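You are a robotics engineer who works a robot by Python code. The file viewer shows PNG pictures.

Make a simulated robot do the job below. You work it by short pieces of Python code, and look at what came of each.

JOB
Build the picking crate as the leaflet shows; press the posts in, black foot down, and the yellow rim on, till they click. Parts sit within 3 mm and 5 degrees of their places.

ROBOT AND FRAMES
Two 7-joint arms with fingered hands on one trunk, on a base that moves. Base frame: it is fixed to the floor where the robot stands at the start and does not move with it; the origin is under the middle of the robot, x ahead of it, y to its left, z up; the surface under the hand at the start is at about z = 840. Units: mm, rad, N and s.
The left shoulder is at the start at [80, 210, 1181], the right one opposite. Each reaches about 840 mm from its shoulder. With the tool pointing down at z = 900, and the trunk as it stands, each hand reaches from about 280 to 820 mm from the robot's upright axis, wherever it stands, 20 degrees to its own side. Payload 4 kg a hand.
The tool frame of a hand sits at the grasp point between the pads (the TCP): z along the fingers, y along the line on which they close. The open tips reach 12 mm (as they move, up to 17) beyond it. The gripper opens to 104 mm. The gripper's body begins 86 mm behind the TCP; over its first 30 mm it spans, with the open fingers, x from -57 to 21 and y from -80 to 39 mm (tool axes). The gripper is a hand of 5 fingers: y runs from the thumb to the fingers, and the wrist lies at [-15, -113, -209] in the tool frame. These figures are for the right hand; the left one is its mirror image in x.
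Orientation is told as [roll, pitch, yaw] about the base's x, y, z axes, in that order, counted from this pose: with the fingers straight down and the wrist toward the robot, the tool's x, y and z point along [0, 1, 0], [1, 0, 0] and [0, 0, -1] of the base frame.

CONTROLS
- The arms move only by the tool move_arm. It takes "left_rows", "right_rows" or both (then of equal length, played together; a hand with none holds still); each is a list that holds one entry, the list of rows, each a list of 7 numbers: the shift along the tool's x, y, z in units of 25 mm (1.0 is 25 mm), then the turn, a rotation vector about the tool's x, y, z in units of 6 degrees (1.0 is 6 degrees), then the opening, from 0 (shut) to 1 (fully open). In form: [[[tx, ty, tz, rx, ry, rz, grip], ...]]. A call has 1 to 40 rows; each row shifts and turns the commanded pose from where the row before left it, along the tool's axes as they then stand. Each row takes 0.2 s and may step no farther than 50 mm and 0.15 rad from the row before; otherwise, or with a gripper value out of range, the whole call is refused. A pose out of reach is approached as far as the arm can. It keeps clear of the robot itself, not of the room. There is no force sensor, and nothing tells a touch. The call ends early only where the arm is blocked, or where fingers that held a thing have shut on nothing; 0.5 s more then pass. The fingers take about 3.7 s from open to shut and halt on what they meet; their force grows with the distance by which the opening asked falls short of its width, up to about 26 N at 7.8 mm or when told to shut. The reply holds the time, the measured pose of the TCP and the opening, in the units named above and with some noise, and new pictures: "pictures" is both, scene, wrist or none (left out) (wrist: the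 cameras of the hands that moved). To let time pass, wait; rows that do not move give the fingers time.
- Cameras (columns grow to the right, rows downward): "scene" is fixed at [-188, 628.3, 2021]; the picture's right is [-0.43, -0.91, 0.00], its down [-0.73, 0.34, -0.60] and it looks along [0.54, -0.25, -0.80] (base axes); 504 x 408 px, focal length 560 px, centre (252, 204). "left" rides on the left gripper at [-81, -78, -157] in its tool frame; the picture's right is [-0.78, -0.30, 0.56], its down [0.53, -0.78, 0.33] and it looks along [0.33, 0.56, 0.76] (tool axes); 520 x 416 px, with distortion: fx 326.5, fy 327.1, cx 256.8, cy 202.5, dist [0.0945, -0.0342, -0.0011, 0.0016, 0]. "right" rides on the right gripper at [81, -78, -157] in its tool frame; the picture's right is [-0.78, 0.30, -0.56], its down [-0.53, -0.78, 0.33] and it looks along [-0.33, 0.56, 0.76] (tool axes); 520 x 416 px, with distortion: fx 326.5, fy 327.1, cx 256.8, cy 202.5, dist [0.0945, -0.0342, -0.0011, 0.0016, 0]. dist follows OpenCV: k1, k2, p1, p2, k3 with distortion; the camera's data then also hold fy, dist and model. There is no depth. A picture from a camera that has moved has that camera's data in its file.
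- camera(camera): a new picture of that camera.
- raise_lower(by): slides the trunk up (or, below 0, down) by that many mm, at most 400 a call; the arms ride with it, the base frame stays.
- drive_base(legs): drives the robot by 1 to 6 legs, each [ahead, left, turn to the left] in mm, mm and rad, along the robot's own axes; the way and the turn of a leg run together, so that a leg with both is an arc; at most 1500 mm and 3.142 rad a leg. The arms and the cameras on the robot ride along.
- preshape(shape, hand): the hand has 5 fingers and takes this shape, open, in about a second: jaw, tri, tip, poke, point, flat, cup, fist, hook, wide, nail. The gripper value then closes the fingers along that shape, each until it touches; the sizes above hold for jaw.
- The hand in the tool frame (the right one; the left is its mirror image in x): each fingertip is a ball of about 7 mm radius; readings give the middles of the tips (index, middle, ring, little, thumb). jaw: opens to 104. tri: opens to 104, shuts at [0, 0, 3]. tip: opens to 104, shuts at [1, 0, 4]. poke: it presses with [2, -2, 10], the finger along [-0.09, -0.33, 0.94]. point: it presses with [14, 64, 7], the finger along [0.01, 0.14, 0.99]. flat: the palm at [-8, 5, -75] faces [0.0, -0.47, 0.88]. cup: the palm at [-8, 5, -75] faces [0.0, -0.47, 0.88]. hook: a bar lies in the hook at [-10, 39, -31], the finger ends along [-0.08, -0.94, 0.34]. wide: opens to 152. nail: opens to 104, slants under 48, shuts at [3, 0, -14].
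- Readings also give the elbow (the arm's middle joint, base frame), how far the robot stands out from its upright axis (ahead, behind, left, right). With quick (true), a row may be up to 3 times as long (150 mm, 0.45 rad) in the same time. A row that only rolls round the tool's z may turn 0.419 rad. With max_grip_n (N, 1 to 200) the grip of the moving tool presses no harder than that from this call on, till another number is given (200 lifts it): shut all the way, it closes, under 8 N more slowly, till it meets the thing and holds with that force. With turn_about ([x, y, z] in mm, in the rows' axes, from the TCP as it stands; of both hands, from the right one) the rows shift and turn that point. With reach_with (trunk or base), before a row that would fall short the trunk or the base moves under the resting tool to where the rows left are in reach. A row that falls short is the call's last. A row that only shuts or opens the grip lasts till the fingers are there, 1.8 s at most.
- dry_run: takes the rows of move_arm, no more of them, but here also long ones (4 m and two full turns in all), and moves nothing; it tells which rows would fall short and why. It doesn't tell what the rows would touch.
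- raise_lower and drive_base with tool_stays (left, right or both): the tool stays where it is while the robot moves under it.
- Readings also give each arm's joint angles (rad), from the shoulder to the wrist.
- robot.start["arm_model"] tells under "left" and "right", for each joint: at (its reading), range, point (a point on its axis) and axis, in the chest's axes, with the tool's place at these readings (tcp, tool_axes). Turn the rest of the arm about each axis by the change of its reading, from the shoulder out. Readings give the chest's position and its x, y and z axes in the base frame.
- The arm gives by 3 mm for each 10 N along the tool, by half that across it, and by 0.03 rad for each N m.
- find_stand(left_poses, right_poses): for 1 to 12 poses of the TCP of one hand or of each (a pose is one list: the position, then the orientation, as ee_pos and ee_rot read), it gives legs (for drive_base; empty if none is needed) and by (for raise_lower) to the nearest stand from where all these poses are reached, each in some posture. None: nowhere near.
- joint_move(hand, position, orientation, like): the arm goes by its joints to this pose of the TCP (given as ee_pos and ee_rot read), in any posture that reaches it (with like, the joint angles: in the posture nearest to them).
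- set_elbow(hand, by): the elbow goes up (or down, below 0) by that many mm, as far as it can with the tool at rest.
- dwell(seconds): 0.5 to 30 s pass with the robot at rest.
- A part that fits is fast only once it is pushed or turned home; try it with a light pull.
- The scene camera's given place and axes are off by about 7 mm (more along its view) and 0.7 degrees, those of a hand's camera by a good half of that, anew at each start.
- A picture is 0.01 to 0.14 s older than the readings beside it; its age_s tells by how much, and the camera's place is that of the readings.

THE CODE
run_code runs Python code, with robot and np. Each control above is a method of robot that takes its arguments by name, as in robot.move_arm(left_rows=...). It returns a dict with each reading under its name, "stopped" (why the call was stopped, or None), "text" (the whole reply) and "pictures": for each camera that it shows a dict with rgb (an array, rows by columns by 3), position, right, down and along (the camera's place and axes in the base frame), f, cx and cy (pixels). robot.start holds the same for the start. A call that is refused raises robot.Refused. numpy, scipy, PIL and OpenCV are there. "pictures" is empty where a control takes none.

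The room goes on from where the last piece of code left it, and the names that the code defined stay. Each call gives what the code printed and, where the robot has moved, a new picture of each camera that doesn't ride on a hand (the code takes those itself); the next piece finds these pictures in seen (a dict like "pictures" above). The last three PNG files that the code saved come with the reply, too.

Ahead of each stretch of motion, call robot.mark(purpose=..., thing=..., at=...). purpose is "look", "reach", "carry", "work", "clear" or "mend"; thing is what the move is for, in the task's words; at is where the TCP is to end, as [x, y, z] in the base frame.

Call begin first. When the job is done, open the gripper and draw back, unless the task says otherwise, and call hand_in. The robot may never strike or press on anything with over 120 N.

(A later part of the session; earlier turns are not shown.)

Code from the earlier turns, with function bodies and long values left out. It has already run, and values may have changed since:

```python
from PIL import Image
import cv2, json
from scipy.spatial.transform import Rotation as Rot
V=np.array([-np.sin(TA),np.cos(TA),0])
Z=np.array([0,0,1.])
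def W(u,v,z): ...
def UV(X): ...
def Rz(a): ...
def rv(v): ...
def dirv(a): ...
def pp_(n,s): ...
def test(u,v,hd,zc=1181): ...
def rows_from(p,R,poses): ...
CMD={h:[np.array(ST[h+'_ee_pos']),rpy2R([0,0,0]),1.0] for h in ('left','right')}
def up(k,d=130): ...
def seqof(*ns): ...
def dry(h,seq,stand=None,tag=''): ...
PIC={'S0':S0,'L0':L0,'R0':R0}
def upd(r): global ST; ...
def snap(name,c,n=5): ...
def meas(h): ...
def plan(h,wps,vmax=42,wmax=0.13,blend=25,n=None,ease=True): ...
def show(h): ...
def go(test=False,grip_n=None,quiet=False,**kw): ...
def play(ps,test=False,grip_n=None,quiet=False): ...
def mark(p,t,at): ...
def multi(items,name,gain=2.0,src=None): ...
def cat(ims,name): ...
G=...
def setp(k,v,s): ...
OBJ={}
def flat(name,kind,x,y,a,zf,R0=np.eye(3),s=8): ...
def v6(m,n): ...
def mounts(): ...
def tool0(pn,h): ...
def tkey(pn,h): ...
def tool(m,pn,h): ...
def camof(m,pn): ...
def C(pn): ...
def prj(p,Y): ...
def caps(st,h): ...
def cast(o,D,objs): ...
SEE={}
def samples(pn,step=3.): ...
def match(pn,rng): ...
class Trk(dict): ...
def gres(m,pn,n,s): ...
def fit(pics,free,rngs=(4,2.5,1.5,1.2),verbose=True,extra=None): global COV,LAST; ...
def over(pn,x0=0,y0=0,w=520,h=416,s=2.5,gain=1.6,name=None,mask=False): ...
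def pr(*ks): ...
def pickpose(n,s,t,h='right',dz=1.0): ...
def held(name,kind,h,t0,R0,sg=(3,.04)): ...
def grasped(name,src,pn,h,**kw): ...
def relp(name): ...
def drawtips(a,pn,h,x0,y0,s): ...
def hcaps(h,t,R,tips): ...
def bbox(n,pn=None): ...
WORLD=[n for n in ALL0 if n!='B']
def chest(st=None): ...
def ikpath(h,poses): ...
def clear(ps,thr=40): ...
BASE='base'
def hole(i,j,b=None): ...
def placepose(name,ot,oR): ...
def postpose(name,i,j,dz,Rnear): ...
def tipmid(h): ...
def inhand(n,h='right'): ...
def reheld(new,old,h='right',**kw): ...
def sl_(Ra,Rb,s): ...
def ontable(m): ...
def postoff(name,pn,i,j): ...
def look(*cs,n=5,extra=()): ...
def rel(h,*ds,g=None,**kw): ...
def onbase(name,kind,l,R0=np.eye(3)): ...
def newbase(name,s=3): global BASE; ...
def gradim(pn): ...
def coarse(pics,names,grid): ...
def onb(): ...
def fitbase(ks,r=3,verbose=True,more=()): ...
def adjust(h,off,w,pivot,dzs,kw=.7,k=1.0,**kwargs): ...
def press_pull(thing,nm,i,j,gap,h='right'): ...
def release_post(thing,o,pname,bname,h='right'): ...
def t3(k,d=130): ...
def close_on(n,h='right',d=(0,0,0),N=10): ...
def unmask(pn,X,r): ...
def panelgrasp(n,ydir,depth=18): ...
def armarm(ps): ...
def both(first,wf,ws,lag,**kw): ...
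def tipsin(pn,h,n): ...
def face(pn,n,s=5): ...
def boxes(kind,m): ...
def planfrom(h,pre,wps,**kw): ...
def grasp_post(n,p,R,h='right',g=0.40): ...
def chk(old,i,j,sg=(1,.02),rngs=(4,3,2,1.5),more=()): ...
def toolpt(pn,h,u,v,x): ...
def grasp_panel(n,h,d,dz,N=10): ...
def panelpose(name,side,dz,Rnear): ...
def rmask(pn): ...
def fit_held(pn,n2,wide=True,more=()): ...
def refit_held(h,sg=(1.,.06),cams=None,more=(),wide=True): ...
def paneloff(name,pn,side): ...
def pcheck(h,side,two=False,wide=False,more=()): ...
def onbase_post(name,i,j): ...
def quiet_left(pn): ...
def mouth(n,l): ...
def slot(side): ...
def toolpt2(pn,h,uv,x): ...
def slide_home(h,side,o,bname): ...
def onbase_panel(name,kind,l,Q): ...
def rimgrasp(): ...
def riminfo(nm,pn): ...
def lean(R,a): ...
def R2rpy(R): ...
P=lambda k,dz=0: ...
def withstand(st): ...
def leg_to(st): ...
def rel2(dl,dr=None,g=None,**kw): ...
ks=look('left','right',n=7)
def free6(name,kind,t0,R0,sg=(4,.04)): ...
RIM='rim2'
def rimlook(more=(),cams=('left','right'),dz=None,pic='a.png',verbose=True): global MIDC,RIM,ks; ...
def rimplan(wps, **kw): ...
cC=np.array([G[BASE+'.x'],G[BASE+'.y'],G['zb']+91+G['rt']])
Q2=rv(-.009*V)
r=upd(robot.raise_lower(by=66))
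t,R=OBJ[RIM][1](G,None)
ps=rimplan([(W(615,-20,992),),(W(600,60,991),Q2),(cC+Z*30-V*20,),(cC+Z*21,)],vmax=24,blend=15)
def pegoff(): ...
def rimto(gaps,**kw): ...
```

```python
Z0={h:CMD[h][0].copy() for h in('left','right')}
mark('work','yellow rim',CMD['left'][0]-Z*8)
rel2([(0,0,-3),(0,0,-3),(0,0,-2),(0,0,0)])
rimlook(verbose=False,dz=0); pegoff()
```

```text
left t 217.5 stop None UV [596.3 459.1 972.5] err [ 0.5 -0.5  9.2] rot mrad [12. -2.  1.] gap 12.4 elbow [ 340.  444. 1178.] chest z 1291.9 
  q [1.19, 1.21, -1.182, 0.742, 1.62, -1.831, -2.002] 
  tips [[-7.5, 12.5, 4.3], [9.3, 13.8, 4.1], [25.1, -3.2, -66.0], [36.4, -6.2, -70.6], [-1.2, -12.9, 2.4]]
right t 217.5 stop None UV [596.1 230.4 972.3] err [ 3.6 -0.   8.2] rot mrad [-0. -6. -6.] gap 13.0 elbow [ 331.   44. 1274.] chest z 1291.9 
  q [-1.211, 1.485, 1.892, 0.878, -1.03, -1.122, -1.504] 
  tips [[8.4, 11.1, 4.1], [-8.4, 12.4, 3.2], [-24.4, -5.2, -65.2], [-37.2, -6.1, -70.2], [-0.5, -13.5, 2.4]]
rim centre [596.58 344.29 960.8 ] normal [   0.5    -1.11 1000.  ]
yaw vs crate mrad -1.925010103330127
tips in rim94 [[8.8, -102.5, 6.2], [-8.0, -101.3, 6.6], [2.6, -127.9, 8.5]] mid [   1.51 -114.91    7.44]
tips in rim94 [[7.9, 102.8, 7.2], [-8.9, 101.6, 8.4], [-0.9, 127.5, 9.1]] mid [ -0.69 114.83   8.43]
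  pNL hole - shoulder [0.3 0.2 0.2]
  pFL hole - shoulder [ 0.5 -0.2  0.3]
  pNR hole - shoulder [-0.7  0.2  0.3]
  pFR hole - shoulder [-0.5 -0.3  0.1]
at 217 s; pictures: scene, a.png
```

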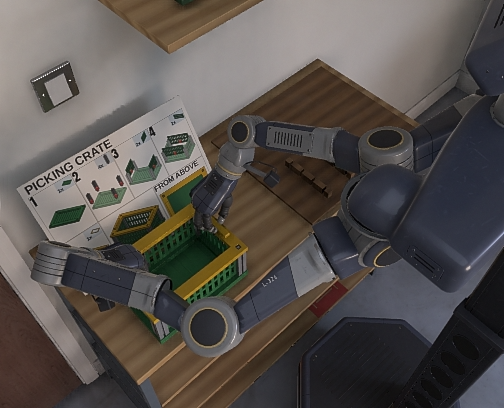

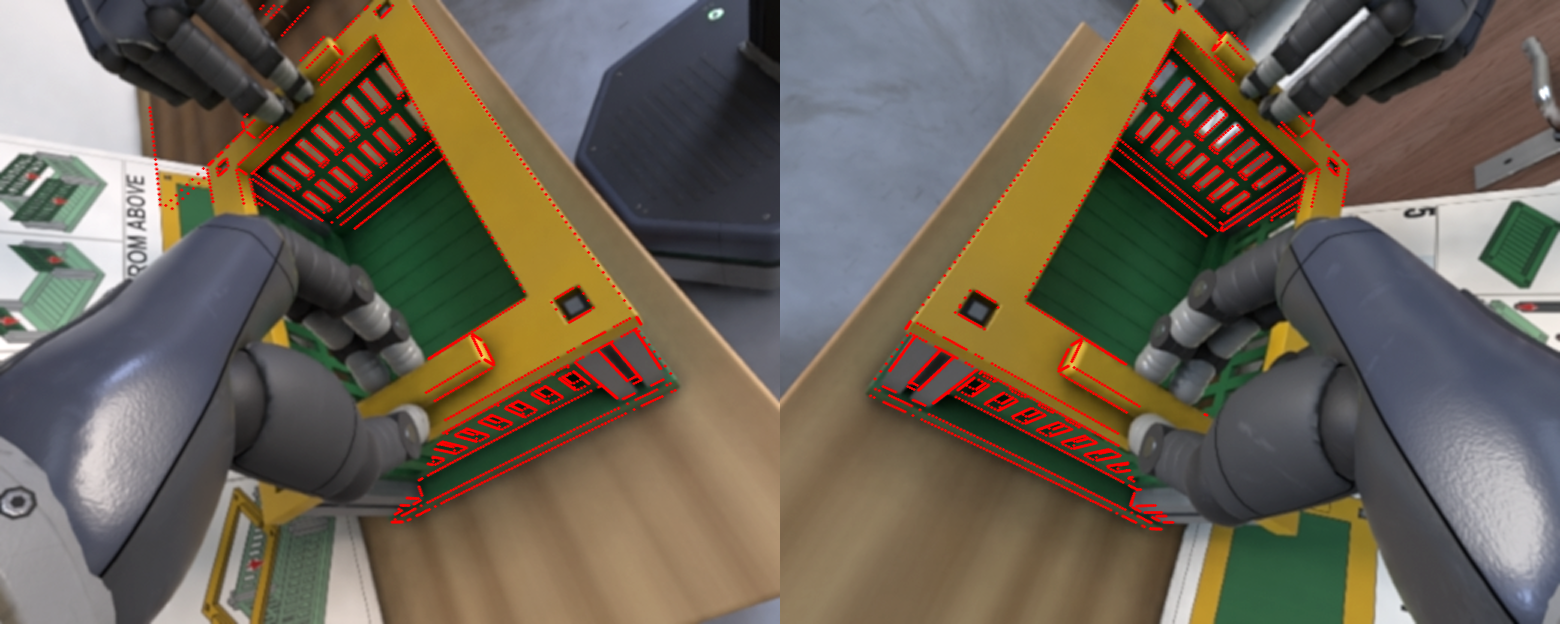

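```python
rel2([(0,0,-2.5),(0,0,0),(0,0,5),(0,0,5),(0,0,3),(0,0,2)])
# whole crate as one free rigid body for this look
CR=[n for n in WORLD if n not in('K','mat',RIM)]; print(CR)
POSE={n:OBJ[n][1](G,ks[0]) for n in CR}; OBJ0={n:OBJ[n] for n in CR}; c0=POSE[BASE][0]
def freecrate(name):
    for i in range(6): setp(f'{name}.{i}',0,4 if i<3 else .03)
    for n in CR: OBJ[n]=(OBJ0[n][0],(lambda n:lambda m,pn=None:(c0+v6(m,name)[:3]+rv(v6(m,name)[3:])@(POSE[n][0]-c0),rv(v6(m,name)[3:])@POSE[n][1]))(n))
kp=list(ks)
freecrate('cr1'); rimlook(more=('cr1',),dz=2); pr('cr1'); pegoff()
cr=lambda k,x:cv2.resize(np.clip(PIC[k]['rgb']*1.6,0,255).astype(np.uint8)[170:290,x:x+150],None,fx=5,fy=5,interpolation=cv2.INTER_CUBIC)
Image.fromarray(np.vstack([np.hstack([cr(k[0],320),cr(k[1],45)]) for k in(kp,ks)])).save('b.png')
```

```text
left t 219.2 stop None UV [596.9 460.3 975.7] err [ 1.1  0.6 -0.1] rot mrad [6. 2. 1.] gap 10.0 elbow [ 335.  445. 1182.] chest z 1296.7 
  q [1.201, 1.206, -1.175, 0.764, 1.618, -1.841, -1.986] 
  tips [[-8.8, 11.9, 4.3], [7.3, 14.5, 5.3], [25.0, -5.1, -64.3], [36.9, -5.7, -68.1], [0.0, -11.6, 3.3]]
right t 219.2 stop None UV [595.4 229.9 975.3] err [ 2.9 -0.6 -1.3] rot mrad [ 2. -1. -3.] gap 10.4 elbow [ 327.   50. 1280.] chest z 1296.7 
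  q [-1.222, 1.497, 1.906, 0.906, -1.037, -1.127, -1.524] 
  tips [[9.3, 11.1, 4.2], [-9.3, 11.8, 4.5], [-25.0, -4.6, -63.2], [-37.3, -7.0, -68.7], [0.3, -13.5, 2.8]]
['base10', 'pFL', 'pFR', 'pNL', 'pNR', 'wL', 'wR', 'wF', 'wN']
L95:K(16 0.31) L95:mat(15 0.10) L95:base10(152 0.40) L95:pFL(35 0.23) L95:pFR(27 0.12) L95:pNL(133 0.12) L95:wL(270 0.11) L95:wR(243 0.16) L95:rim95(363 0.19) R95:base10(189 0.18) R95:pFL(58 0.07) R95:pFR(26 0.09) R95:pNR(138 0.17) R95:wL(268 0.12) R95:wR(269 0.17) R95:wF(16 0.14) R95:rim95(380 0.23)
rim centre [596.26 344.86 963.23] normal [ 12.99  -6.52 999.89]
yaw vs crate mrad 2.4421400059995158
tips in rim95 [[9.4, -103.4, 7.1], [-6.7, -100.8, 6.4], [0.6, -126.9, 8.3]] mid [   0.96 -114.49    7.53]
tips in rim95 [[8.6, 103.5, 8.6], [-10.0, 103.0, 8.7], [-0.2, 128.2, 10.4]] mid [ -0.41 115.72   9.51]
cr1.0=-1.91(0.28), cr1.1=0.62(0.28), cr1.2=2.51(0.27), cr1.3=0.0006(0.0011), cr1.4=0.0140(0.0011), cr1.5=0.0039(0.0007)
  pNL hole - shoulder [0.2 0.1 0.2]
  pFL hole - shoulder [ 0.4 -0.3  0.3]
  pNR hole - shoulder [-0.7  0.   0.2]
  pFR hole - shoulder [-0.5 -0.4  0.1]
at 219 s; pictures: scene, a.png, b.png
```

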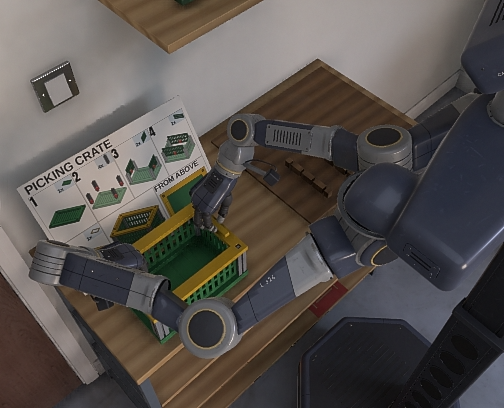

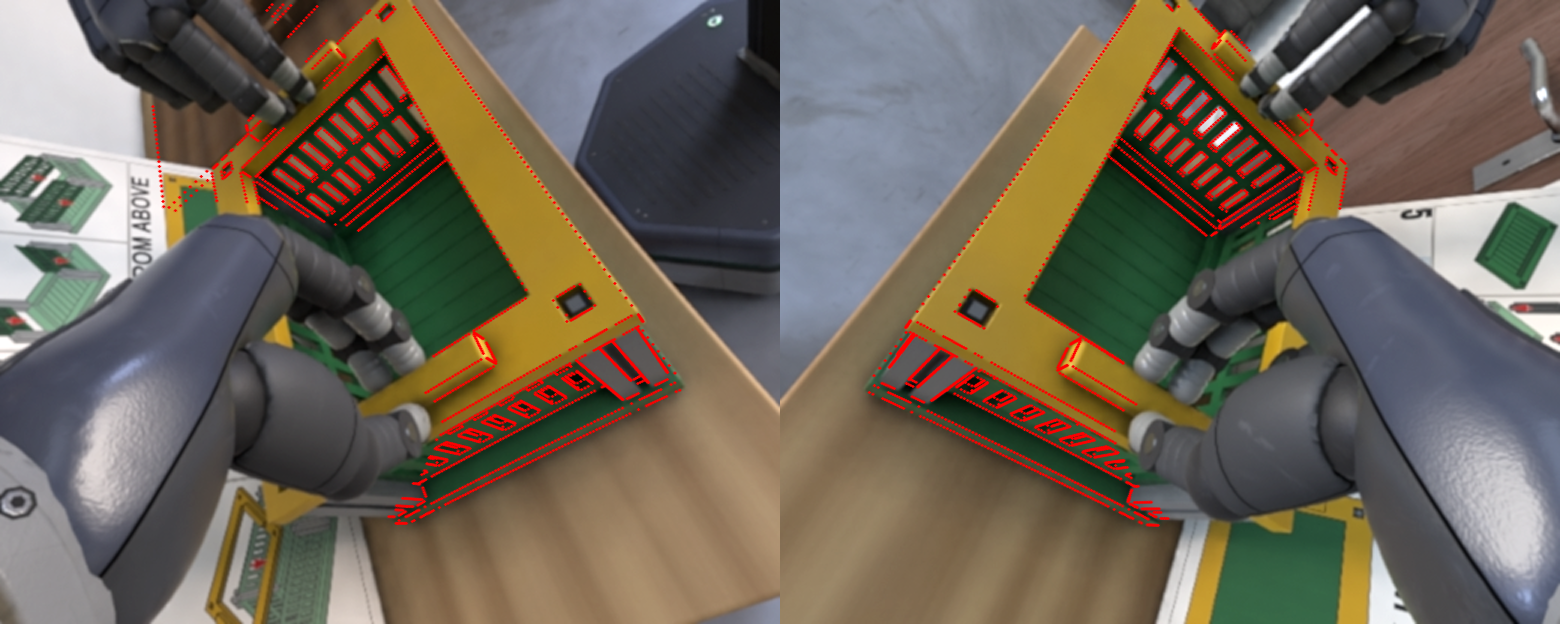

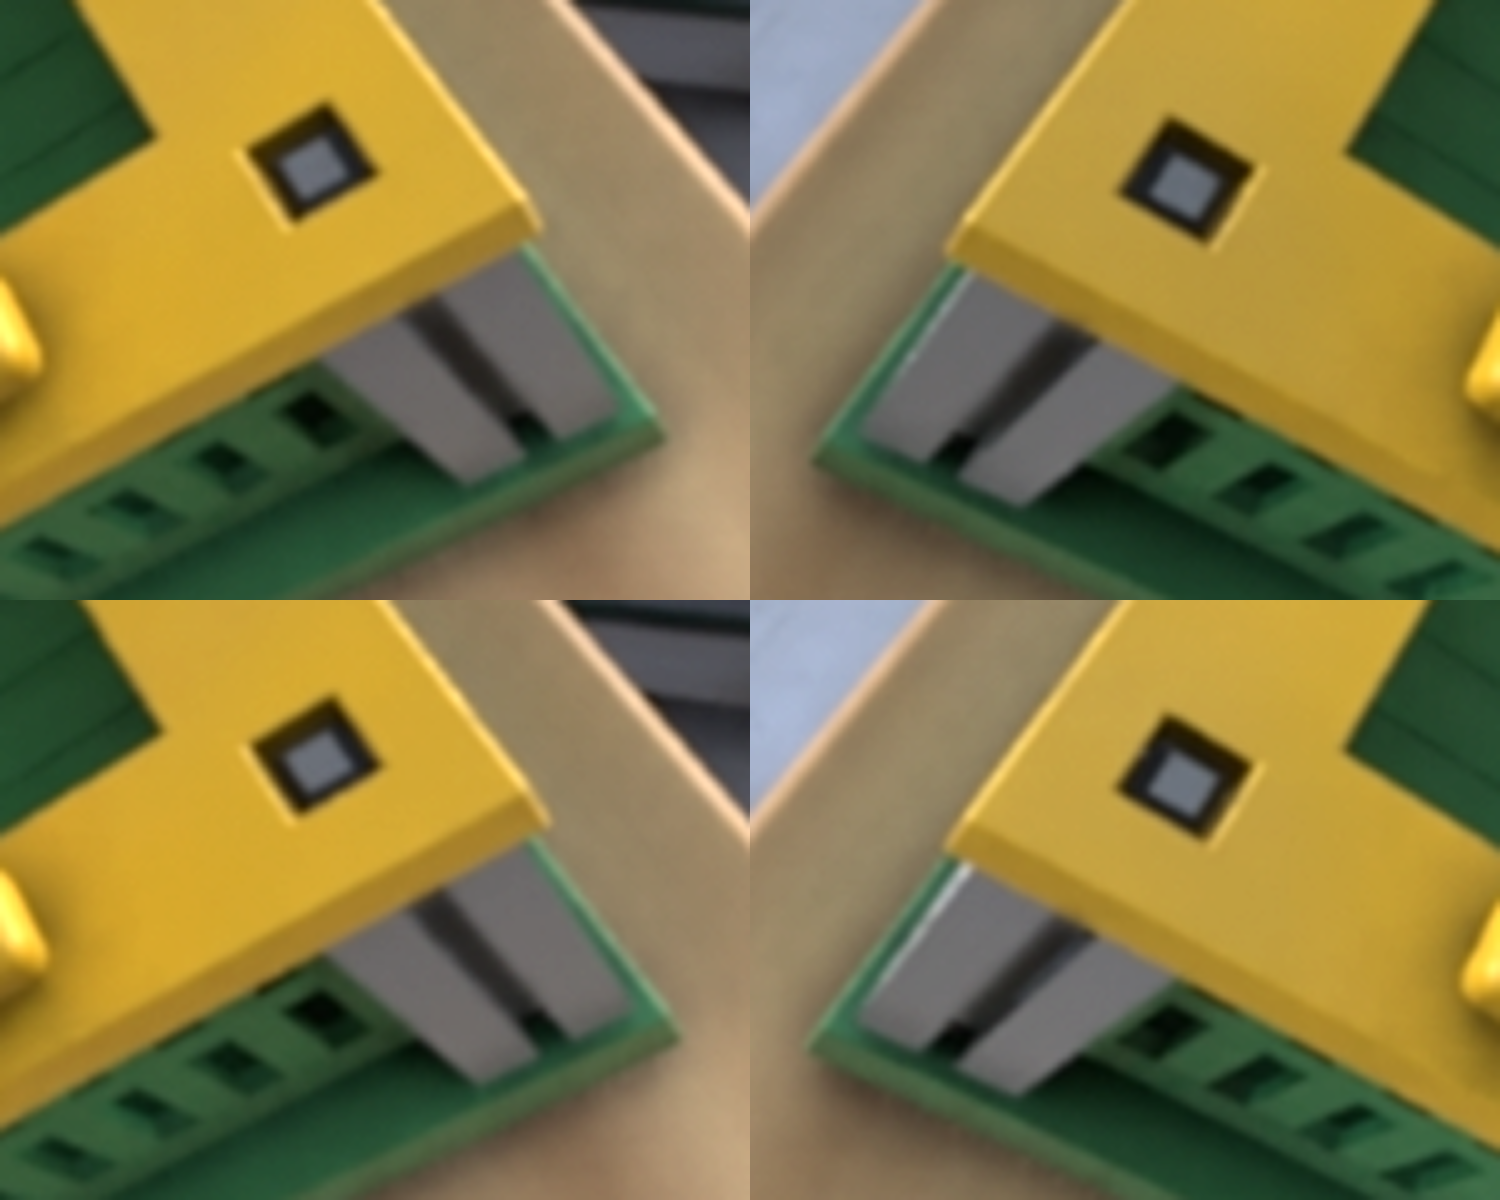

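```python
rel2([(0,0,-2.5),(0,0,-2)])
for n in CR: OBJ[n]=OBJ0[n]
pl,Rl,_=CMD['left']; pr_,Rr,_=CMD['right']
kw=dict(blend=15,n=9)
ps={'left':planfrom('left',[(pl,Rl,.3)],[(pl+Z*45,Rl,.4),(W(520,580,1060),Rz(.7)@Rl,.9)],**kw),
    'right':planfrom('right',[(pr_,Rr,.3)],[(pr_+Z*45,Rr,.4),(W(560,40,1040),Rz(-.5)@Rr,.9)],**kw)}
play(ps,test=True); clear(ps,40); armarm(ps)
```

```text
left t 220.0 stop None UV [595.2 460.  973.3] err [-0.6  0.4  2. ] rot mrad [ 6. -0.  2.] gap 10.6 elbow [ 333.  442. 1180.] chest z 1296.9 
  q [1.197, 1.201, -1.175, 0.756, 1.614, -1.838, -1.995] 
  tips [[-8.0, 12.7, 3.3], [9.7, 14.3, 3.8], [25.0, -3.7, -64.8], [36.6, -6.1, -70.2], [0.0, -11.6, 3.3]]
right t 220.0 stop None UV [595.4 231.5 973.8] err [2.9 1.  1.7] rot mrad [ 3. -3. -1.] gap 10.5 elbow [ 326.   46. 1279.] chest z 1296.9 
  q [-1.216, 1.491, 1.904, 0.897, -1.031, -1.122, -1.524] 
  tips [[7.4, 11.4, 4.6], [-9.2, 11.1, 4.9], [-25.0, -4.0, -64.9], [-36.8, -4.3, -69.7], [0.3, -13.5, 2.8]]
10 rows: every row is in reach
left clearance {'wL': (14.7, 'thumb', 1.0), 'rim95': (-4.1, 'thumb', 1.0)} 
  end q [ 1.5   1.31 -1.03  0.77  1.65 -1.78 -1.59] elbow [ 247.  470. 1211.]
right clearance {'wR': (15.1, 'fing1', 1.0), 'rim95': (-2.2, 'fing0', 1.0)} 
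  end q [-1.43  1.7   1.86  1.81 -0.95 -1.24 -1.66] elbow [ 258.   58. 1343.]
arm-arm (np.float64(140.0), 1, 'fing1', 'fing1')
at 220 s; pictures: scene
```

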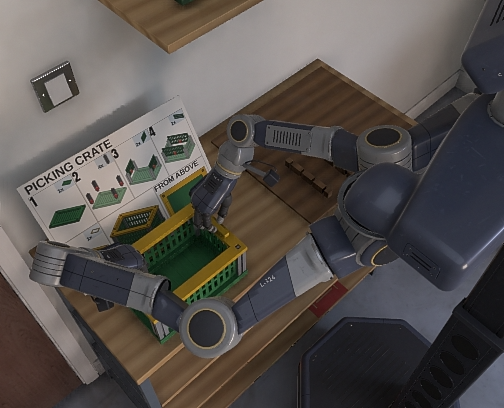

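```python
ps['right']=planfrom('right',[(pr_,Rr,.3)],[(pr_+Z*42,Rr,.4),(W(620,20,1020),Rz(-.2)@Rr,.9)],**kw)
play(ps,test=True); clear(ps,60)
mark('clear','yellow rim',ps['right'][-1][0]); play(ps)
ks=look('left','right','scene',n=9)
newbase('base11'); 
for k in ks: SEE[k]=list(WORLD)
t,R=OBJ['rim94'][1](G,None); free6('rimF','rim',t,R); WORLD[WORLD.index(RIM)]='rimF'; RIM='rimF'
for k in ks: SEE[k]=list(WORLD)
fit(ks,[BASE,RIM,'T'],rngs=(4,3,2,1.5,1.2)); pr(BASE); riminfo(RIM,ks[0]); pegoff()
Image.fromarray(np.hstack([over(ks[0],s=1.5,gain=1.3),over(ks[1],s=1.5,gain=1.3)])).save('a.png')
Image.fromarray(cv2.resize(np.clip(PIC[ks[2]]['rgb']*1.4,0,255).astype(np.uint8)[80:370,0:300],None,fx=4,fy=4,interpolation=cv2.INTER_CUBIC)).save('b.png')
```

```text
10 rows: every row is in reach
left clearance {'pFL': (48.2, 'fing3', 1.0), 'pNL': (47.2, 'fing0', 1.0), 'wL': (14.7, 'thumb', 1.0), 'wN': (59.6, 'fing0', 0.3), 'rim95': (-4.1, 'thumb', 1.0)} 
  end q [ 1.5   1.31 -1.03  0.77  1.65 -1.78 -1.59] elbow [ 247.  470. 1211.]
right clearance {'pFR': (49.5, 'fing3', 1.0), 'pNR': (46.3, 'fing0', 1.0), 'wR': (15.1, 'fing1', 1.0), 'wN': (59.0, 'fing0', 0.3), 'rim95': (-2.2, 'fing0', 1.0)} 
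  end q [-1.1   1.62  1.87  1.5  -1.   -1.44 -1.9 ] elbow [ 352.   35. 1317.]
left t 223.6 stop None UV [ 519.1  580.  1062.5] err [-0.9  0.   2.5] rot mrad [-2. -1.  4.] gap 95.6 elbow [ 242.  471. 1209.] chest z 1290.6 
  q [1.545, 1.325, -1.052, 0.817, 1.689, -1.782, -1.564] 
  tips [[-8.6, 54.5, 4.4], [9.1, 52.7, 4.2], [25.0, -6.5, -54.7], [36.8, -7.4, -60.7], [0.0, -55.1, 3.2]]
right t 223.6 stop None UV [ 622.    19.8 1020.6] err [ 2.  -0.2  0.6] rot mrad [ 3. -2. -7.] gap 93.9 elbow [ 347.   37. 1284.] chest z 1290.6 
  q [-1.145, 1.531, 1.744, 1.531, -0.897, -1.545, -1.843] 
  tips [[9.0, 53.5, 4.1], [-9.2, 54.9, 3.8], [-25.0, -6.5, -54.7], [-35.9, -8.0, -61.2], [-1.0, -55.5, 3.1]]
L96:base11(196 0.27) L96:pFL(34 0.19) L96:pFR(46 0.09) L96:pNL(173 0.05) L96:pNR(29 0.11) L96:wL(174 0.22) L96:wR(102 0.19) L96:wF(322 0.17) L96:wN(252 0.14) L96:rimF(284 0.19) R96:mat(21 0.45) R96:base11(138 0.29) R96:pFL(16 0.10) R96:pFR(101 0.10) R96:pNR(102 0.24) R96:wL(25 0.15) R96:wR(237 0.21) R96:wF(148 0.16) R96:rimF(190 0.15) S96:K(19 0.08) S96:mat(31 0.08) S96:base11(68 0.23) S96:pFL(23 0.32) S96:pFR(27 0.21) S96:pNR(54 0.13) S96:wL(7 0.38) S96:wR(80 0.33) S96:wF(137 0.13) S96:wN(130 0.26) S96:rimF(272 0.19)
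base11.x=455.36(0.14), base11.y=517.63(0.09), base11.a=0.3212(0.0006)
rim centre [596.54 345.3  961.26] normal [  -0.38   -3.08 1000.  ]
  pNL hole - shoulder [-0.2  0.2  0.9]
  pFL hole - shoulder [0.1 0.3 1.1]
  pNR hole - shoulder [-0.3  0.1  0.5]
  pFR hole - shoulder [-0.1  0.2  0.4]
at 224 s; pictures: scene, a.png, b.png
```

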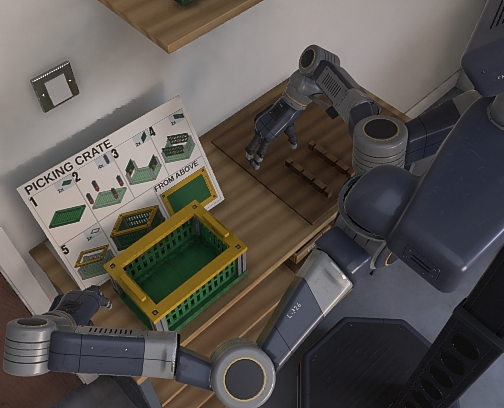

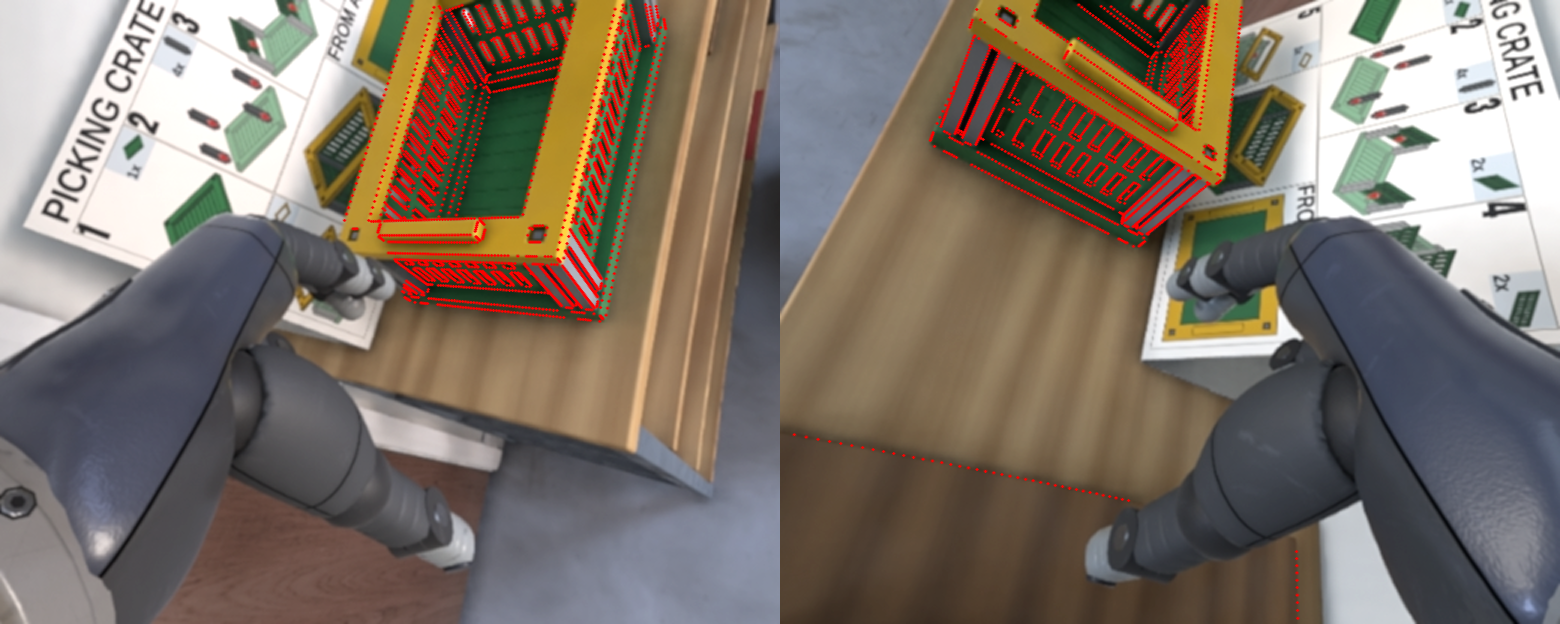

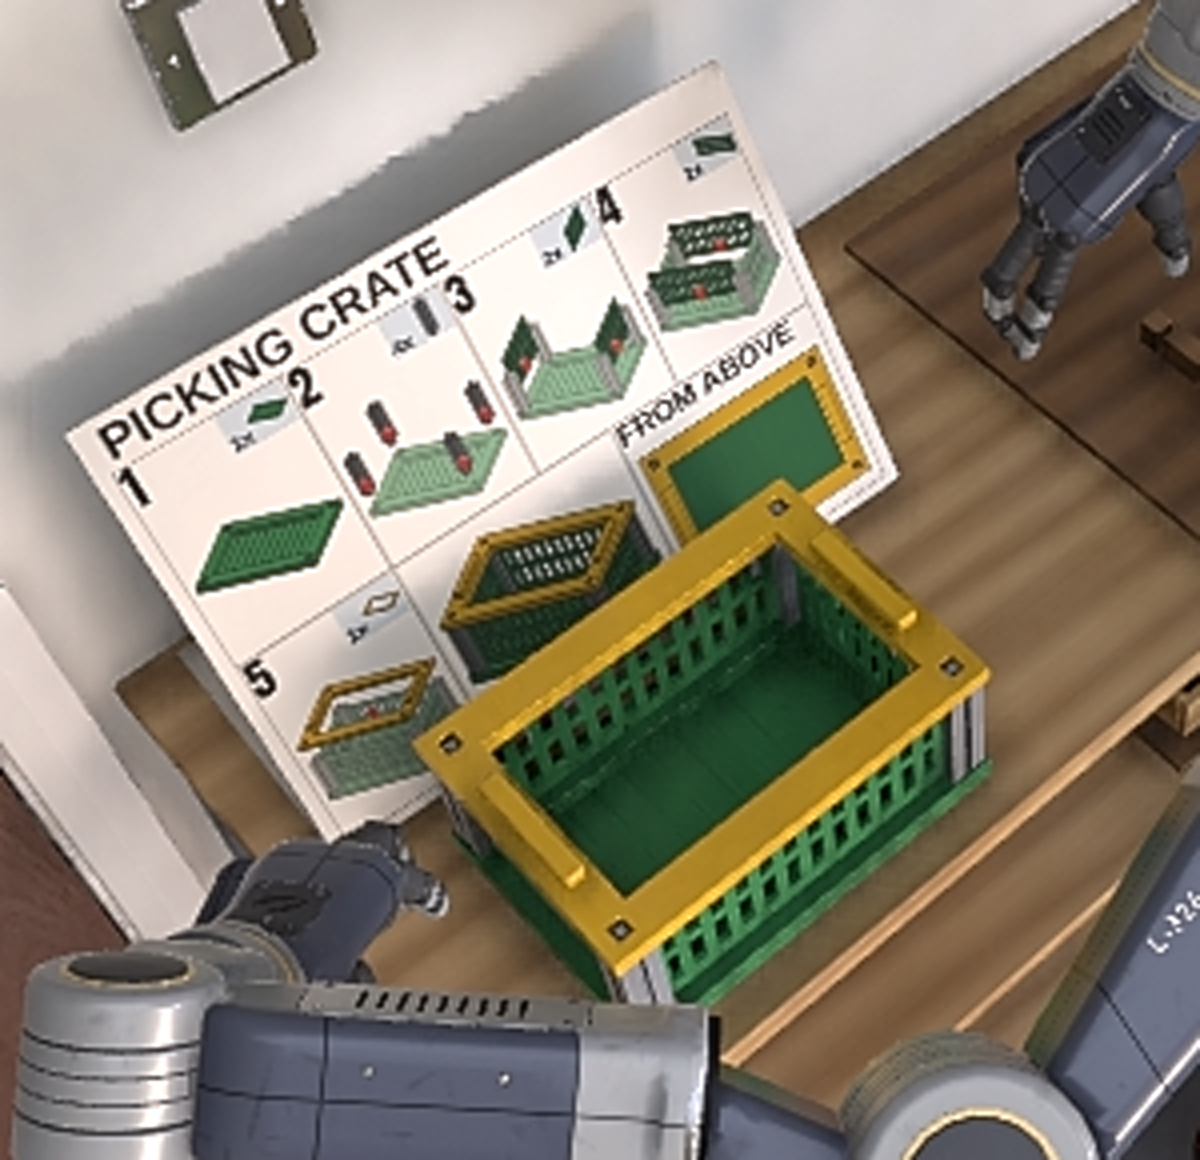

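Request:
hand_in()

```text
Handed in.
```

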